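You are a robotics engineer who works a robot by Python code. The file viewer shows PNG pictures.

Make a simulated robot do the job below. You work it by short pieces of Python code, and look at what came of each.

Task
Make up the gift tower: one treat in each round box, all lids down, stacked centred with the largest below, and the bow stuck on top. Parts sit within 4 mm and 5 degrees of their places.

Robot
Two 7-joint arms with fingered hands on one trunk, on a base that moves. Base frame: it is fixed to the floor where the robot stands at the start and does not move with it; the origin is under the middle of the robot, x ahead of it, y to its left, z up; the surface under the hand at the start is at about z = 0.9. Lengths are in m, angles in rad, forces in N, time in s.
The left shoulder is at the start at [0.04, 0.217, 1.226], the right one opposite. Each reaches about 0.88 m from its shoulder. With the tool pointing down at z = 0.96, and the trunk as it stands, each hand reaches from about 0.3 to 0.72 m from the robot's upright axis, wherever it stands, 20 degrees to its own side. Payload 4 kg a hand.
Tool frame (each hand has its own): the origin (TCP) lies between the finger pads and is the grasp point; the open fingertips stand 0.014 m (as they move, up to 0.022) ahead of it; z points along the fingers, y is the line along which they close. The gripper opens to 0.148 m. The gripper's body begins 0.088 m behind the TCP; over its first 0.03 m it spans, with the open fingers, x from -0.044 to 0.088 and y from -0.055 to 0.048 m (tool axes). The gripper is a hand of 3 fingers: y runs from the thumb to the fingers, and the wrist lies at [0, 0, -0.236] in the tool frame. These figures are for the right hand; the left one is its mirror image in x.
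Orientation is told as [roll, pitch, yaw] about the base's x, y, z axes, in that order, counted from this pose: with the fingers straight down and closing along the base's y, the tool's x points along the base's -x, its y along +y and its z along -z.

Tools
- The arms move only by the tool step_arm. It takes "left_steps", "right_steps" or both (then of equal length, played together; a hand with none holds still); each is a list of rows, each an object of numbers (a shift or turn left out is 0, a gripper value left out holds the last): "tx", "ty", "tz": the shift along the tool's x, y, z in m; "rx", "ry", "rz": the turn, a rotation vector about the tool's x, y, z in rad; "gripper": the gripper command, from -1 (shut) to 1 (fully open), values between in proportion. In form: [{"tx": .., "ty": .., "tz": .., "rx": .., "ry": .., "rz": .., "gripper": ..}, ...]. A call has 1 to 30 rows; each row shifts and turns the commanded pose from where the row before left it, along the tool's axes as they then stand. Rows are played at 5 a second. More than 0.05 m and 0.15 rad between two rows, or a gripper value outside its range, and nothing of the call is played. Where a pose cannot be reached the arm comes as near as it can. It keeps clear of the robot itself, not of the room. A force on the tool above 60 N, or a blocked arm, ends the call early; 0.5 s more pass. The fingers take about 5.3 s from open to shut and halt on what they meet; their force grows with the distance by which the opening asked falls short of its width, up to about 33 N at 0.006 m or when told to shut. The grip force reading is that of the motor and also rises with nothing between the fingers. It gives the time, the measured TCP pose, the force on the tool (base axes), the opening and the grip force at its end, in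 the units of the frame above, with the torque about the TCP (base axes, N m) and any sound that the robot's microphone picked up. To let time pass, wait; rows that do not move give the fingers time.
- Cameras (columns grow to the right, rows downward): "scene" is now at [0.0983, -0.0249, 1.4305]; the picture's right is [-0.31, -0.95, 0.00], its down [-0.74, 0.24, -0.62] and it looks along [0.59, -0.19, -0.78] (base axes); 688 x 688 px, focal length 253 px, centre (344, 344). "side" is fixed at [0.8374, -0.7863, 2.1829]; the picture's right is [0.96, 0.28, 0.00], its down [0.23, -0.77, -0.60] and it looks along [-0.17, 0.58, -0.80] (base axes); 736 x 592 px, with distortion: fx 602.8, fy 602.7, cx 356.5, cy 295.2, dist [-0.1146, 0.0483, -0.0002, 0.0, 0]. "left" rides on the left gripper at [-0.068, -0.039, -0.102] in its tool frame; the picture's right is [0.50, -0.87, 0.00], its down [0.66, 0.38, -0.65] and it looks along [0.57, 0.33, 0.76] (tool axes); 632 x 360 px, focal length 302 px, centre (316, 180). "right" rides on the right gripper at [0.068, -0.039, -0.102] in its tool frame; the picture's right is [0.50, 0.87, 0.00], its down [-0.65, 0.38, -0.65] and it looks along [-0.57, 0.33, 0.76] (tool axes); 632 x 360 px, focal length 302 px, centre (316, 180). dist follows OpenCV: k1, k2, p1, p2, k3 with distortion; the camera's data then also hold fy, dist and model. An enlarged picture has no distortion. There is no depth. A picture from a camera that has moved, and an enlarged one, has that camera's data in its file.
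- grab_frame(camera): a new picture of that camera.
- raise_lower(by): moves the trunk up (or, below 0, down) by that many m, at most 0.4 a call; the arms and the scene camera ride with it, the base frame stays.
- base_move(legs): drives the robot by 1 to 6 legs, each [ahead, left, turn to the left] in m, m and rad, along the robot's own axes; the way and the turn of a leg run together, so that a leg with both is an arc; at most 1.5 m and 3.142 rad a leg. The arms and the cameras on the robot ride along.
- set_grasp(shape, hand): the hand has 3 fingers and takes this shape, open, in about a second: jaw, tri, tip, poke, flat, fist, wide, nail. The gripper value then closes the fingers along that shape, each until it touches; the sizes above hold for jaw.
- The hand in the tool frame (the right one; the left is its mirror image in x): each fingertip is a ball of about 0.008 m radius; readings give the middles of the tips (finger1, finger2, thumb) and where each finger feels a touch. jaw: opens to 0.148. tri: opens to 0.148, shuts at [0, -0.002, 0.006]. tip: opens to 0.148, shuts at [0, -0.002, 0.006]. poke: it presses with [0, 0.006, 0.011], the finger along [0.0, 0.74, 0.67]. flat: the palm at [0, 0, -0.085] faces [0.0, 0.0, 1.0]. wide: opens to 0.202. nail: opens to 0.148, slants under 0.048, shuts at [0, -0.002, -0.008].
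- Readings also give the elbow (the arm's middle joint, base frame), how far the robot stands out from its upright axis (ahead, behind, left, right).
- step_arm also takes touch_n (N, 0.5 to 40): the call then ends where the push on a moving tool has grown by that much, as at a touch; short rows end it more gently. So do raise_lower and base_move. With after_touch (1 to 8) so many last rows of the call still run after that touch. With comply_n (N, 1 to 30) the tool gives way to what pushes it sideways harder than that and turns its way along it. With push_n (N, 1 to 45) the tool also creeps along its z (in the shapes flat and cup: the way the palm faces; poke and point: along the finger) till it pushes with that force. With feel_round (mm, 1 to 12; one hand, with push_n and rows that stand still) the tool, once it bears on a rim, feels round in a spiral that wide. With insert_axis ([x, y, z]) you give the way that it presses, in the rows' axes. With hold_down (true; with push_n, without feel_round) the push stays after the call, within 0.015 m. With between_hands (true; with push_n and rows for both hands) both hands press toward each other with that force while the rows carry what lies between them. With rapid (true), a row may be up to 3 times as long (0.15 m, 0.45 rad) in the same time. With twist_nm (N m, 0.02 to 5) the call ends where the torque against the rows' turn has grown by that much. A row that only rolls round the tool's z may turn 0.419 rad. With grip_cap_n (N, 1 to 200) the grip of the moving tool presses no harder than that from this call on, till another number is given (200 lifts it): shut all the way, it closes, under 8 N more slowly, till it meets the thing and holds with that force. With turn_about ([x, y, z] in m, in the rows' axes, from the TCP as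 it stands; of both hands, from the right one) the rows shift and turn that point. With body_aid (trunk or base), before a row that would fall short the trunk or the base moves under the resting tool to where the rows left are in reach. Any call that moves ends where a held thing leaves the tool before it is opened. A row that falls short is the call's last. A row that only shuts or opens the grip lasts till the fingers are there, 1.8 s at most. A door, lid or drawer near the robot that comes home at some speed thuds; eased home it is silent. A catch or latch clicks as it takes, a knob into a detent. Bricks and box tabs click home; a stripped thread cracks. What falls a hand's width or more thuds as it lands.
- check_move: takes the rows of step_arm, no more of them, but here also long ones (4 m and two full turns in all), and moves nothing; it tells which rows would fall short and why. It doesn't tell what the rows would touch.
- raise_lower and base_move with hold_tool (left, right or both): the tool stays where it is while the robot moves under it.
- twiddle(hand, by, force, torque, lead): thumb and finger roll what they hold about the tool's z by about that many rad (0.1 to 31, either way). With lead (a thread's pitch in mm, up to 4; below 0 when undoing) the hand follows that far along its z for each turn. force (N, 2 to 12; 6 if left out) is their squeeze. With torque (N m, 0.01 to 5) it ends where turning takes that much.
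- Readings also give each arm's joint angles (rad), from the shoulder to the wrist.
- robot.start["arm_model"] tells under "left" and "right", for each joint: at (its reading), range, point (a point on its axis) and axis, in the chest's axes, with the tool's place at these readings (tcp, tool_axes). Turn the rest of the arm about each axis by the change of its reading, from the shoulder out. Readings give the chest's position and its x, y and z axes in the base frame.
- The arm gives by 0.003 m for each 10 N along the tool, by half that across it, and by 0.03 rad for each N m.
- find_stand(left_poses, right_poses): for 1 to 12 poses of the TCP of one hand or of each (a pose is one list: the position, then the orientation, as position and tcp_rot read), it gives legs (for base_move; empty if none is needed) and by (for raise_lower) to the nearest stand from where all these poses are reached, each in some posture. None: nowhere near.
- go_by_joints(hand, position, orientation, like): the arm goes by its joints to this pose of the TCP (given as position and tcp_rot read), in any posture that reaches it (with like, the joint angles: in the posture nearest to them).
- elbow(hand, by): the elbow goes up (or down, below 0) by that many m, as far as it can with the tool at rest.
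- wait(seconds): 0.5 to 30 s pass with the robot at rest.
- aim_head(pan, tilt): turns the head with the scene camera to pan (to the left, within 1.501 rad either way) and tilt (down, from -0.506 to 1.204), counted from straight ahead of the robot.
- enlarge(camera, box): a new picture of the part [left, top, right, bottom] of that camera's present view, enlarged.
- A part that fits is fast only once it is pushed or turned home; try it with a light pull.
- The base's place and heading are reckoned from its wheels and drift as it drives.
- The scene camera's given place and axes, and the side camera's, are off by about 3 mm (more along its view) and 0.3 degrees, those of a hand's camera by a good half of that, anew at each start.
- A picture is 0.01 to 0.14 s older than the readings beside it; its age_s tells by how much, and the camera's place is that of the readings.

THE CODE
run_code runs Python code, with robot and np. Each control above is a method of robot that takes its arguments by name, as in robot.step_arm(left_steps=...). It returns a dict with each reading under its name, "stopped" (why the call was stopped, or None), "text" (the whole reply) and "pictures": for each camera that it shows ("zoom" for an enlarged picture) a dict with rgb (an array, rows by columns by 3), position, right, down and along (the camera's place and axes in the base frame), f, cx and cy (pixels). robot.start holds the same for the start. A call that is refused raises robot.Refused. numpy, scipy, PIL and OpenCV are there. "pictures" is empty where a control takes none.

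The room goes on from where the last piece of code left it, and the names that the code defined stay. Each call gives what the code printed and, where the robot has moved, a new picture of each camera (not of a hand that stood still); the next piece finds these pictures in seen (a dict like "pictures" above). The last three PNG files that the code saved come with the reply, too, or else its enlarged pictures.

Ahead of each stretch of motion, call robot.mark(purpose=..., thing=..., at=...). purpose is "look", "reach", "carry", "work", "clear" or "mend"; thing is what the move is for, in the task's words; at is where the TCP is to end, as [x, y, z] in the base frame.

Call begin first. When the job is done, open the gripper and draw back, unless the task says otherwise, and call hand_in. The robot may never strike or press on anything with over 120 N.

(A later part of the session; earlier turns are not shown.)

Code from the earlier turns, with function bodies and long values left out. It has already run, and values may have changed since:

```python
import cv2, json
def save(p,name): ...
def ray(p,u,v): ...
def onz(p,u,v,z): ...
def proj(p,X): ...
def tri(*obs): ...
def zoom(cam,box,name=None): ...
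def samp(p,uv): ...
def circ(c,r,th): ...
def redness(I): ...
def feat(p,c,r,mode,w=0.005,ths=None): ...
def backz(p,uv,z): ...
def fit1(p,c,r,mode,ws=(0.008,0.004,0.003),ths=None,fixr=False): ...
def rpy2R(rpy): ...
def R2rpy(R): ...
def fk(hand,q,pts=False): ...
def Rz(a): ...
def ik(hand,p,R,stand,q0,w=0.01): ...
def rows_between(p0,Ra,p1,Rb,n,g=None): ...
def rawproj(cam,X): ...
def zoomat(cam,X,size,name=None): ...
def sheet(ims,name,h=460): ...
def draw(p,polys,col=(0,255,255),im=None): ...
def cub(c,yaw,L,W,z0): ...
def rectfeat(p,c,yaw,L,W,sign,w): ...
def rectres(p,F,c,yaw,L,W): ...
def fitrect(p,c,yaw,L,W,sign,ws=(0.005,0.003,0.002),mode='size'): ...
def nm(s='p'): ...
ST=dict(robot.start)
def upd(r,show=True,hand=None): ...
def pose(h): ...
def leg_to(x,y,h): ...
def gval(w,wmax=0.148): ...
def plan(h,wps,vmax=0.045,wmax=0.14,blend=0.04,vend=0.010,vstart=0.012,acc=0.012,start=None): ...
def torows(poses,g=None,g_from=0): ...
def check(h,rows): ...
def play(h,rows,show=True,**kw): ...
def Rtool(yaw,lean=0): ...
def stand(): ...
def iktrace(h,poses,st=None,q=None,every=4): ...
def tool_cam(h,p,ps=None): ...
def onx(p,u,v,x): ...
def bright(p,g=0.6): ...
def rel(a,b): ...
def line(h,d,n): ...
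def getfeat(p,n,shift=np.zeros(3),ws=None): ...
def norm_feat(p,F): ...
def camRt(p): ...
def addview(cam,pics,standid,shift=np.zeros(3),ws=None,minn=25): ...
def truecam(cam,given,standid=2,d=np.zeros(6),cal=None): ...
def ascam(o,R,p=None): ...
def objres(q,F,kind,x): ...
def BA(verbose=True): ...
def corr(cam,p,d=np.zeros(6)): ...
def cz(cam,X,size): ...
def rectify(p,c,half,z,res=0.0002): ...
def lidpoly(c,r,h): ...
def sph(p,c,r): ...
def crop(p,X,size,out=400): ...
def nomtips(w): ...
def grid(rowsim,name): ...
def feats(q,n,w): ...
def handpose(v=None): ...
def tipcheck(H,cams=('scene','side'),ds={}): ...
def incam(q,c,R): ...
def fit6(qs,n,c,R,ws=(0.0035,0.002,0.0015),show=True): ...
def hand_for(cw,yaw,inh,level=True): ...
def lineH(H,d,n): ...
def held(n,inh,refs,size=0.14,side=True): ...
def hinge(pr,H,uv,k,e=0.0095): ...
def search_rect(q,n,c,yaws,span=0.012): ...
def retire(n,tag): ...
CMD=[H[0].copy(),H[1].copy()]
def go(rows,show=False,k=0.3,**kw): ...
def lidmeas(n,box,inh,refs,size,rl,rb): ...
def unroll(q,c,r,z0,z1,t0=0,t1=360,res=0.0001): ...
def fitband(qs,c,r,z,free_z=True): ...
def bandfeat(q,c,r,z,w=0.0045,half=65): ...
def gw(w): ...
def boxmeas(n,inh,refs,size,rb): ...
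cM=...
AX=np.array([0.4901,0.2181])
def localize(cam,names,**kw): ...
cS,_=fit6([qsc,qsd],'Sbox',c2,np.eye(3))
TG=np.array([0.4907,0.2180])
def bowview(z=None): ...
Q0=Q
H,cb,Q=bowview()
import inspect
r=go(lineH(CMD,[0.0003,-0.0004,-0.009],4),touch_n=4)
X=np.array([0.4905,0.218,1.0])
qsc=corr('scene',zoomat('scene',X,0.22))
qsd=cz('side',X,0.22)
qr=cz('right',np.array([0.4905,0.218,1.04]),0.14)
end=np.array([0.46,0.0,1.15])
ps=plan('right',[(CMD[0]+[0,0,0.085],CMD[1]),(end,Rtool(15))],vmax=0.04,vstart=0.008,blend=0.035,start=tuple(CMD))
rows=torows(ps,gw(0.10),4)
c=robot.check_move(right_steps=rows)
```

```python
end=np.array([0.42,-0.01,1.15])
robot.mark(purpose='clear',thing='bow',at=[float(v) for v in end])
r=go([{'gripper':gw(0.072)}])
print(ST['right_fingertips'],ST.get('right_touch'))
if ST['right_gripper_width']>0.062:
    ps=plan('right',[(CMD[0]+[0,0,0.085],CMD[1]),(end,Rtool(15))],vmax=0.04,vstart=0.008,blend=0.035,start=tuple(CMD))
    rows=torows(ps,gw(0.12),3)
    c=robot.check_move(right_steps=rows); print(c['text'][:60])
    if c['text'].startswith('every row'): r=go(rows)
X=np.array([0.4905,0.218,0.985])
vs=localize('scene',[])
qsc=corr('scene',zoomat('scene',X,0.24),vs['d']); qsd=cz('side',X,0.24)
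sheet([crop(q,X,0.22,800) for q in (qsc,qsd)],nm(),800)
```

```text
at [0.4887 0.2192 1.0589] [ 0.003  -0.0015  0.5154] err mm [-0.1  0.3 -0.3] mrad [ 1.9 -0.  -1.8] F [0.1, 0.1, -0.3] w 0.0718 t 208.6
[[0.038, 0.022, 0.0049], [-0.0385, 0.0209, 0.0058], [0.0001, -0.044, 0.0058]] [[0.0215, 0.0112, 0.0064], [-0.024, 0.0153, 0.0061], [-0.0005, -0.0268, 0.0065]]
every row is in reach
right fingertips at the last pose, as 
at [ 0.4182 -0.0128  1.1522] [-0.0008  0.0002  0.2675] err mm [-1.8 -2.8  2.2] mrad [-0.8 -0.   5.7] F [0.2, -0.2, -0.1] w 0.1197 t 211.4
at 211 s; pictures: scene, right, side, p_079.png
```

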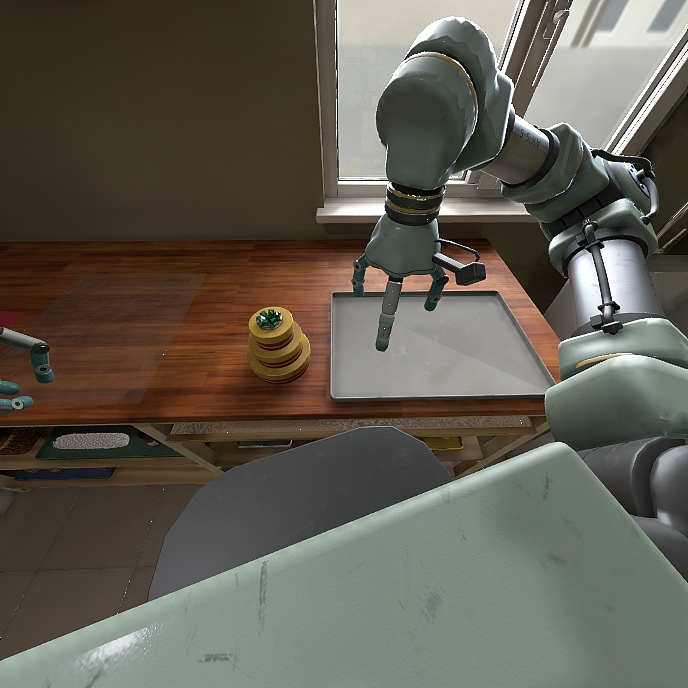

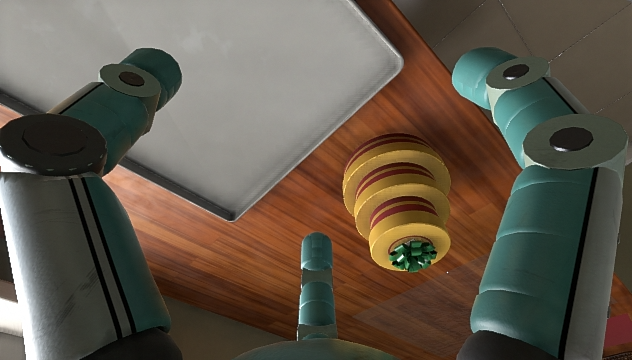

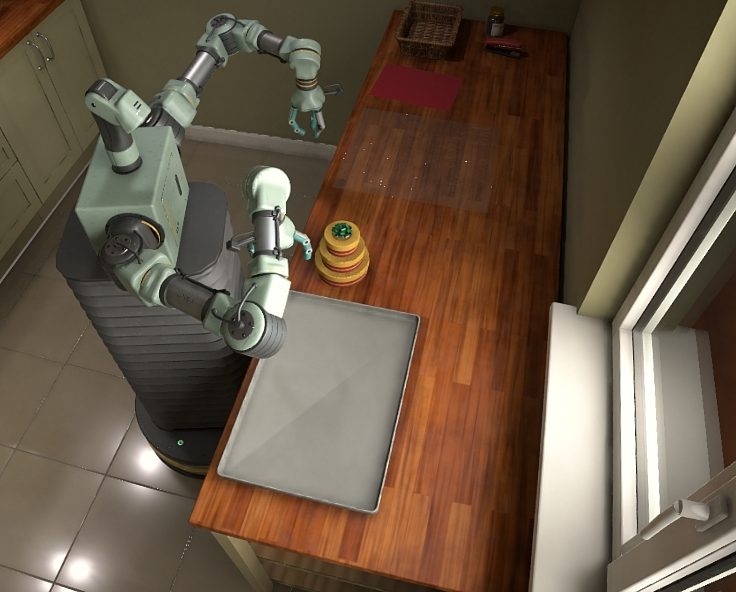

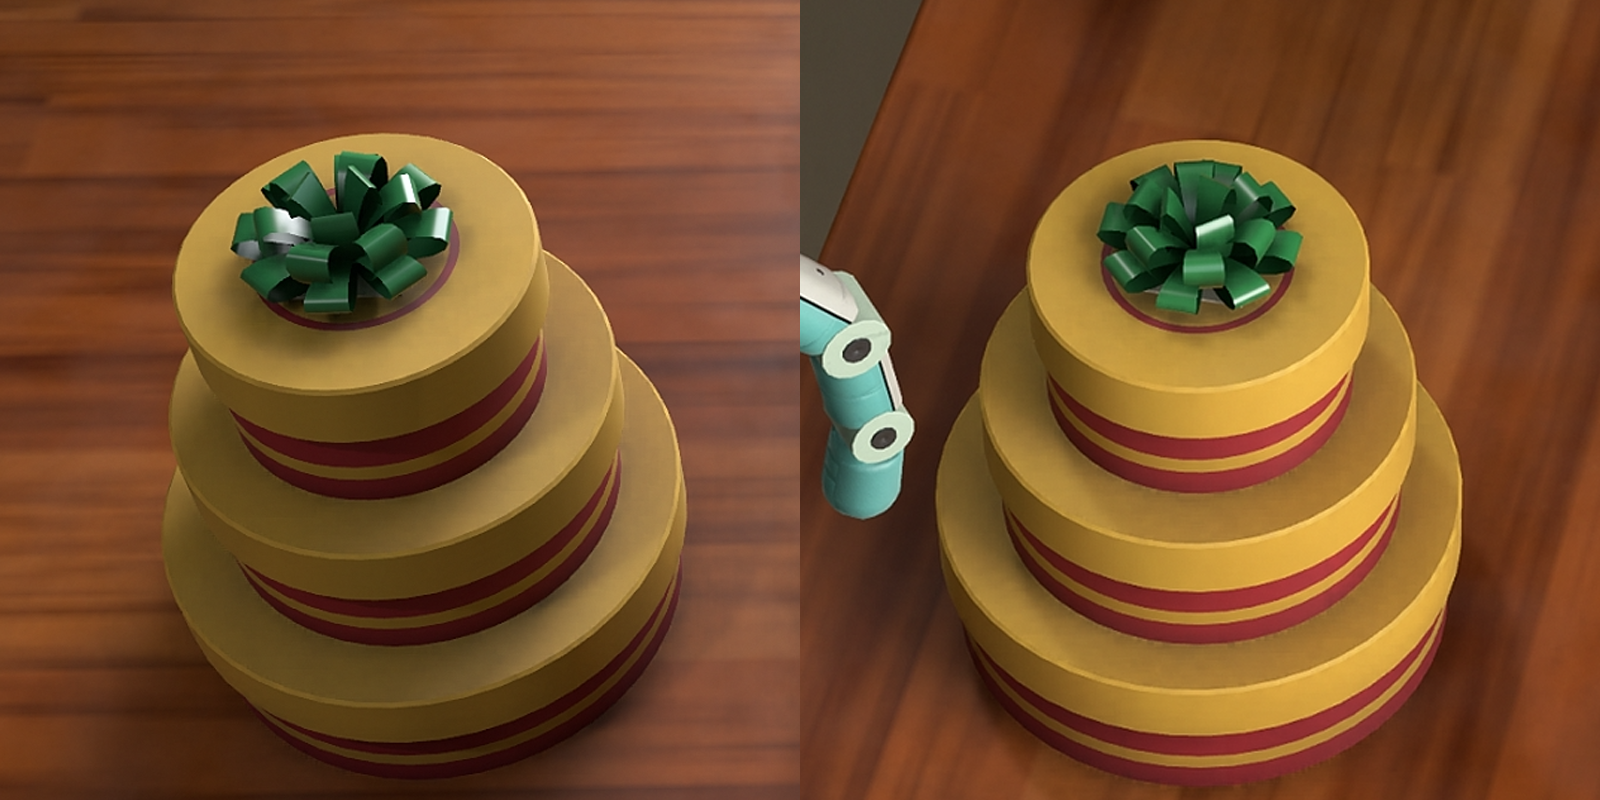

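```python
qr=cz('right',X,0.24)
for n,c,r_,z in (('S',cS,0.041,1.002),('M',cM,0.055,0.955),('L',AX,0.069,0.9078)):
    print(n, fitband([qsc,qsd],c,r_,z))
Xt=np.array([0.4905,0.218,1.04])
Q=[corr('scene',zoomat('scene',Xt,0.13),vs['d']),cz('side',Xt,0.13),cz('right',Xt,0.13)]
fit6(Q[:2],'Slid',np.array([0.4907,0.218,1.0417]),np.eye(3))
fit6(Q,'Slid',np.array([0.4907,0.218,1.0417]),np.eye(3))
for n,z in (('Mlid',0.9947),('Llid',0.9477)):
    try: fit6([qsc,qsd],n,np.array([0.4903,0.218,z]),np.eye(3))
    except Exception as e: print(n,e)
ims=[]
for q in Q:
    I=rectify(q,TG,0.04,1.0529,0.00014); n=I.shape[0]; cv2.circle(I,(n//2,n//2),int(0.0268/0.00014),(255,0,255),1,cv2.LINE_AA); ims.append(I)
sheet(ims,nm(),570)
ims=[]
for q in Q:
    I=rectify(q,TG,0.055,1.0417,0.0002); n=I.shape[0]
    for rr in (0.0445,0.025): cv2.circle(I,(n//2,n//2),int(rr/0.0002),(0,0,255),1,cv2.LINE_AA)
    ims.append(I)
sheet(ims,nm(),570)
sheet([np.ascontiguousarray(np.array(crop(qr,X,0.22,800))[::-1,::-1])],nm(),800)
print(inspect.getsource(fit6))
```

```text
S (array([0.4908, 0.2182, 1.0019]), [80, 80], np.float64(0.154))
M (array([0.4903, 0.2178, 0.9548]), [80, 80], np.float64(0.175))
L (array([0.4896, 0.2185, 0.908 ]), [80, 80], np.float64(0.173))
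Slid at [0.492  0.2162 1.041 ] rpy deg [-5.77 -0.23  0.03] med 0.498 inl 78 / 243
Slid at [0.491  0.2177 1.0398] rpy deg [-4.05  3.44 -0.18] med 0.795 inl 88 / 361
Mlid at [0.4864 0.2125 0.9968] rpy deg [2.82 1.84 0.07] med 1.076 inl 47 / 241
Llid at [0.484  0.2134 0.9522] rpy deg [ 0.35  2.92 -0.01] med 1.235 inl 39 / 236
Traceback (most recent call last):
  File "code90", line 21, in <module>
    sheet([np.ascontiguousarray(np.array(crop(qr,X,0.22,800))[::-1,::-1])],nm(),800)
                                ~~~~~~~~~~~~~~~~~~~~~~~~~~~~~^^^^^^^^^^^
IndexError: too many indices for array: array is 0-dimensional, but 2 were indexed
at 211 s; pictures: p_080.png, p_081.png
```

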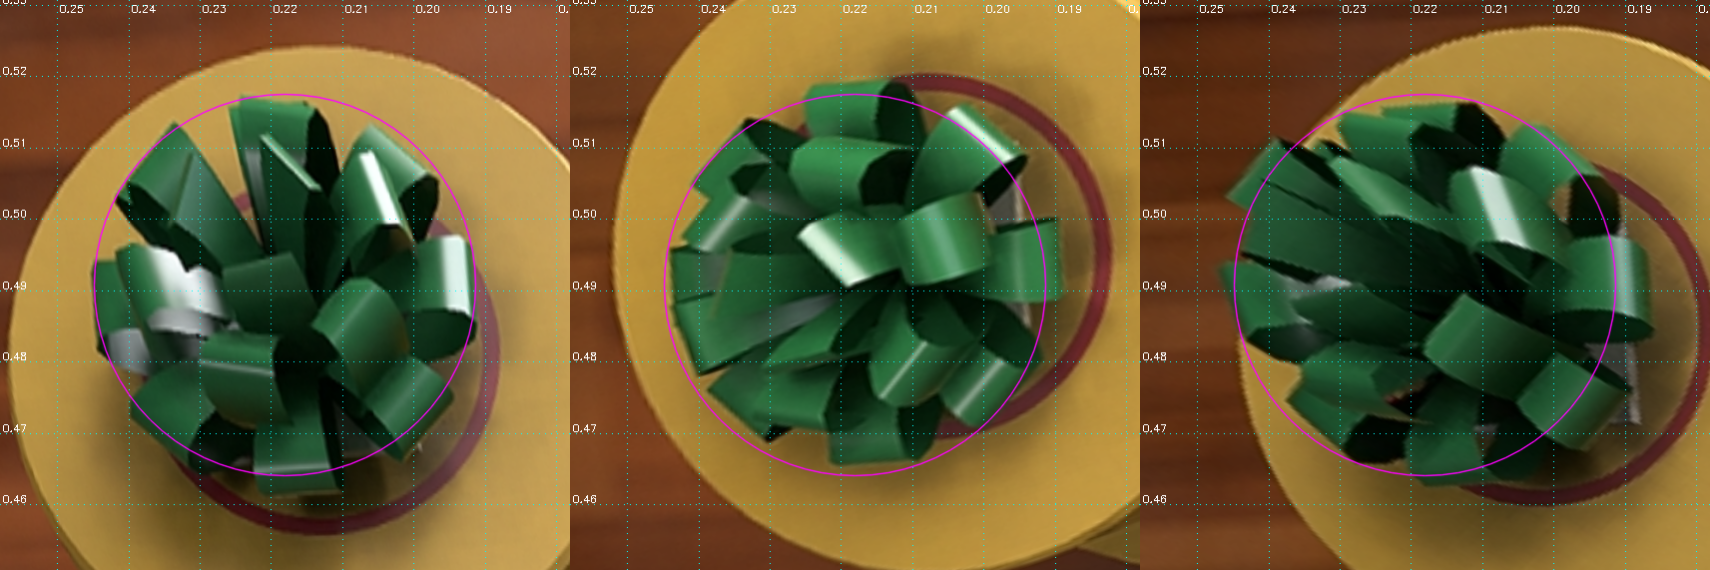

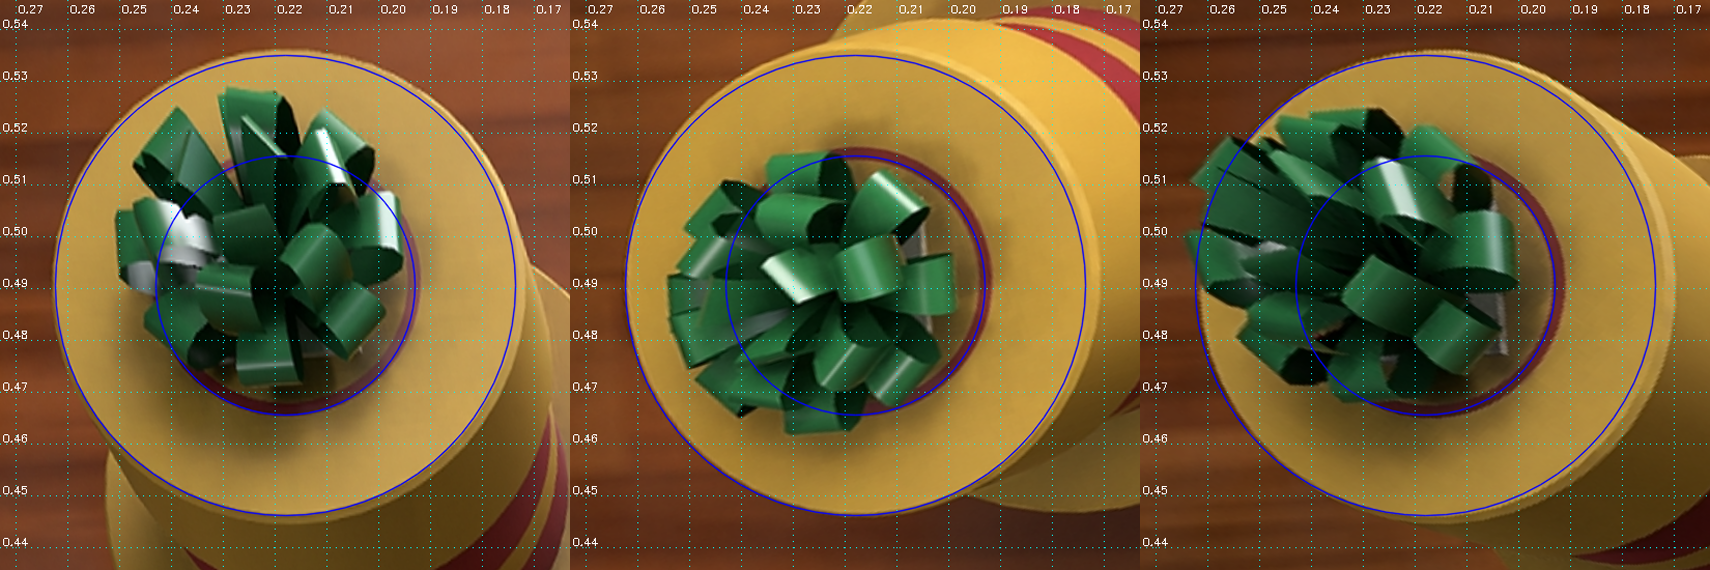

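```python
from scipy.ndimage import map_coordinates
def _pj(q,P):
    d=P-q['position']; z=d@q['along']
    return q['cx']+q['f']*(d@q['right'])/z, q['cy']+q['f']*(d@q['down'])/z
rowsI=[]
for n,c,rb,top in (('S',(0.4908,0.2182),0.041,1.0417),('M',(0.4906,0.2177),0.055,0.9947),('L',(0.4892,0.2183),0.069,0.9477)):
    rl=rb+0.0045; A=[];Z=[]; strips=[]
    for q in (qsc,qsd,qr):
        a0=np.arctan2(q['position'][1]-c[1],q['position'][0]-c[0])
        an=a0+np.radians(np.linspace(-50,50,400)); zz=top-np.linspace(-0.003,0.045,240)
        P=np.stack(np.broadcast_arrays(c[0]+rl*np.cos(an)[None],c[1]+rl*np.sin(an)[None],zz[:,None]),-1)
        u,v=_pj(q,P); I=np.stack([map_coordinates(q['rgb'][...,k].astype(float),[v-0.5,u-0.5],order=1) for k in range(3)],-1)
        strips.append(I.astype(np.uint8))
        red=I[...,1]/(I[...,0]+1)<0.5
        e=np.array([zz[40+np.argmax(red[40:,j])] for j in range(0,400,10)]); A+=list(an[::10]); Z+=list(e)
        print(n,'azim %4.0f'%np.degrees(a0),'skirt edge below nominal top, mm',((top-e[::6])*1000).round(1))
    A=np.array(A);Z=np.array(Z); s=np.linalg.lstsq(np.c_[np.ones_like(A),rl*np.cos(A),rl*np.sin(A)],Z,rcond=None)[0]
    print(n,'tilt deg',np.degrees(s[1:]).round(2),'mean',((top-s[0])*1000).round(1))
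    rowsI.append(np.hstack(strips))
from PIL import Image
Image.fromarray(np.vstack(rowsI)).save('final_unroll.png')
sheet([crop(qr,X,0.22,800)],nm(),800)
```

```text
S azim -156 skirt edge below nominal top, mm [18.7 19.1 19.3 19.5 19.5 19.9 20.5]
S azim  -71 skirt edge below nominal top, mm [20.7 20.7 20.9 20.9 21.1 21.1 21.5]
S azim -114 skirt edge below nominal top, mm [20.5 20.5 20.7 20.9 21.3 21.7 21.9]
S tilt deg [-1.    1.46] mean 20.1
M azim -156 skirt edge below nominal top, mm [20.5 20.3 20.1 20.3 20.1 20.3 20.5]
M azim  -71 skirt edge below nominal top, mm [20.9 20.7 20.5 20.3 20.1 20.1 20.1]
M azim -114 skirt edge below nominal top, mm [22.3 21.9 21.7 21.5 21.5 21.9 22.1]
M tilt deg [0.4  0.99] mean 20.0
L azim -156 skirt edge below nominal top, mm [20.3 19.9 19.9 19.5 19.5 19.5 19.5]
L azim  -71 skirt edge below nominal top, mm [19.7 19.7 19.7 19.5 19.9 19.9 20.1]
L azim -114 skirt edge below nominal top, mm [22.3 21.3 20.7 21.1 21.3 21.5 21.9]
L tilt deg [0.01 0.38] mean 20.0
at 211 s; pictures: final_unroll.png, p_082.png
```

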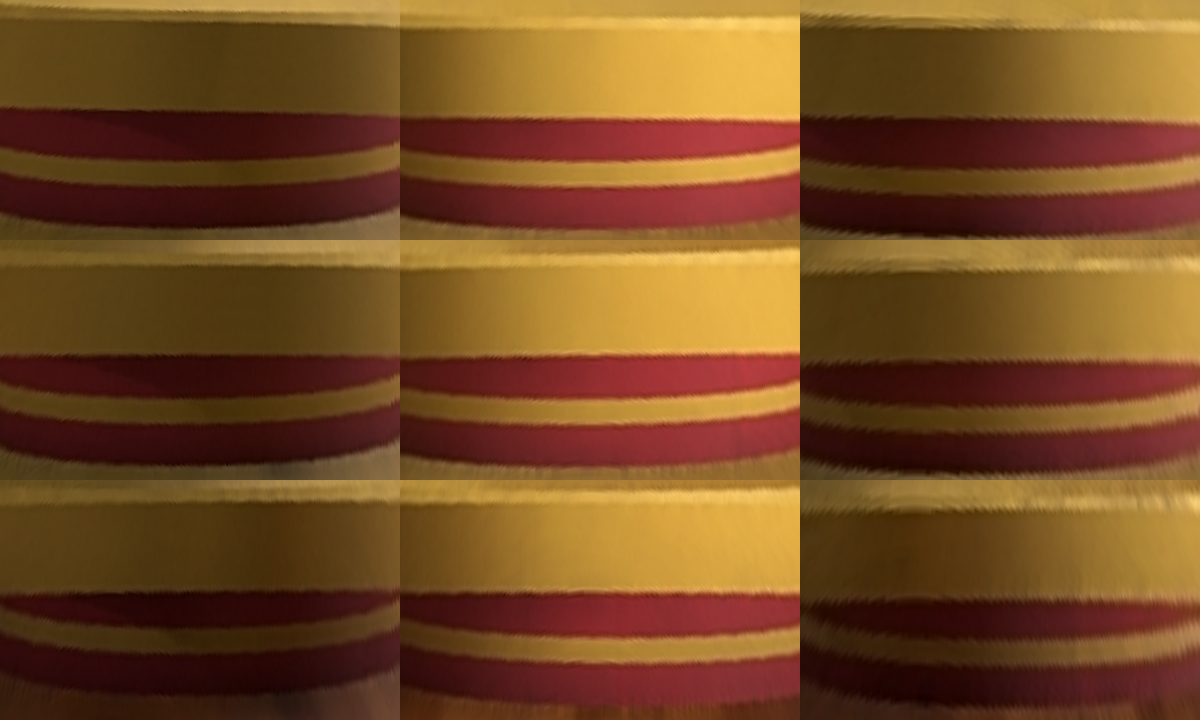

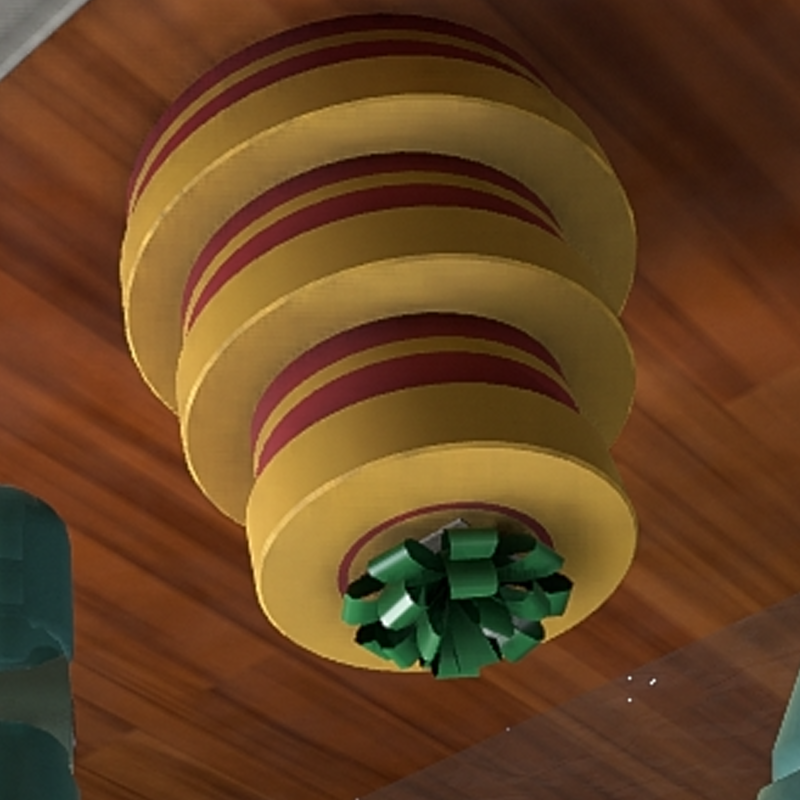

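Request:
hand_in()

```text
Handed in.
```

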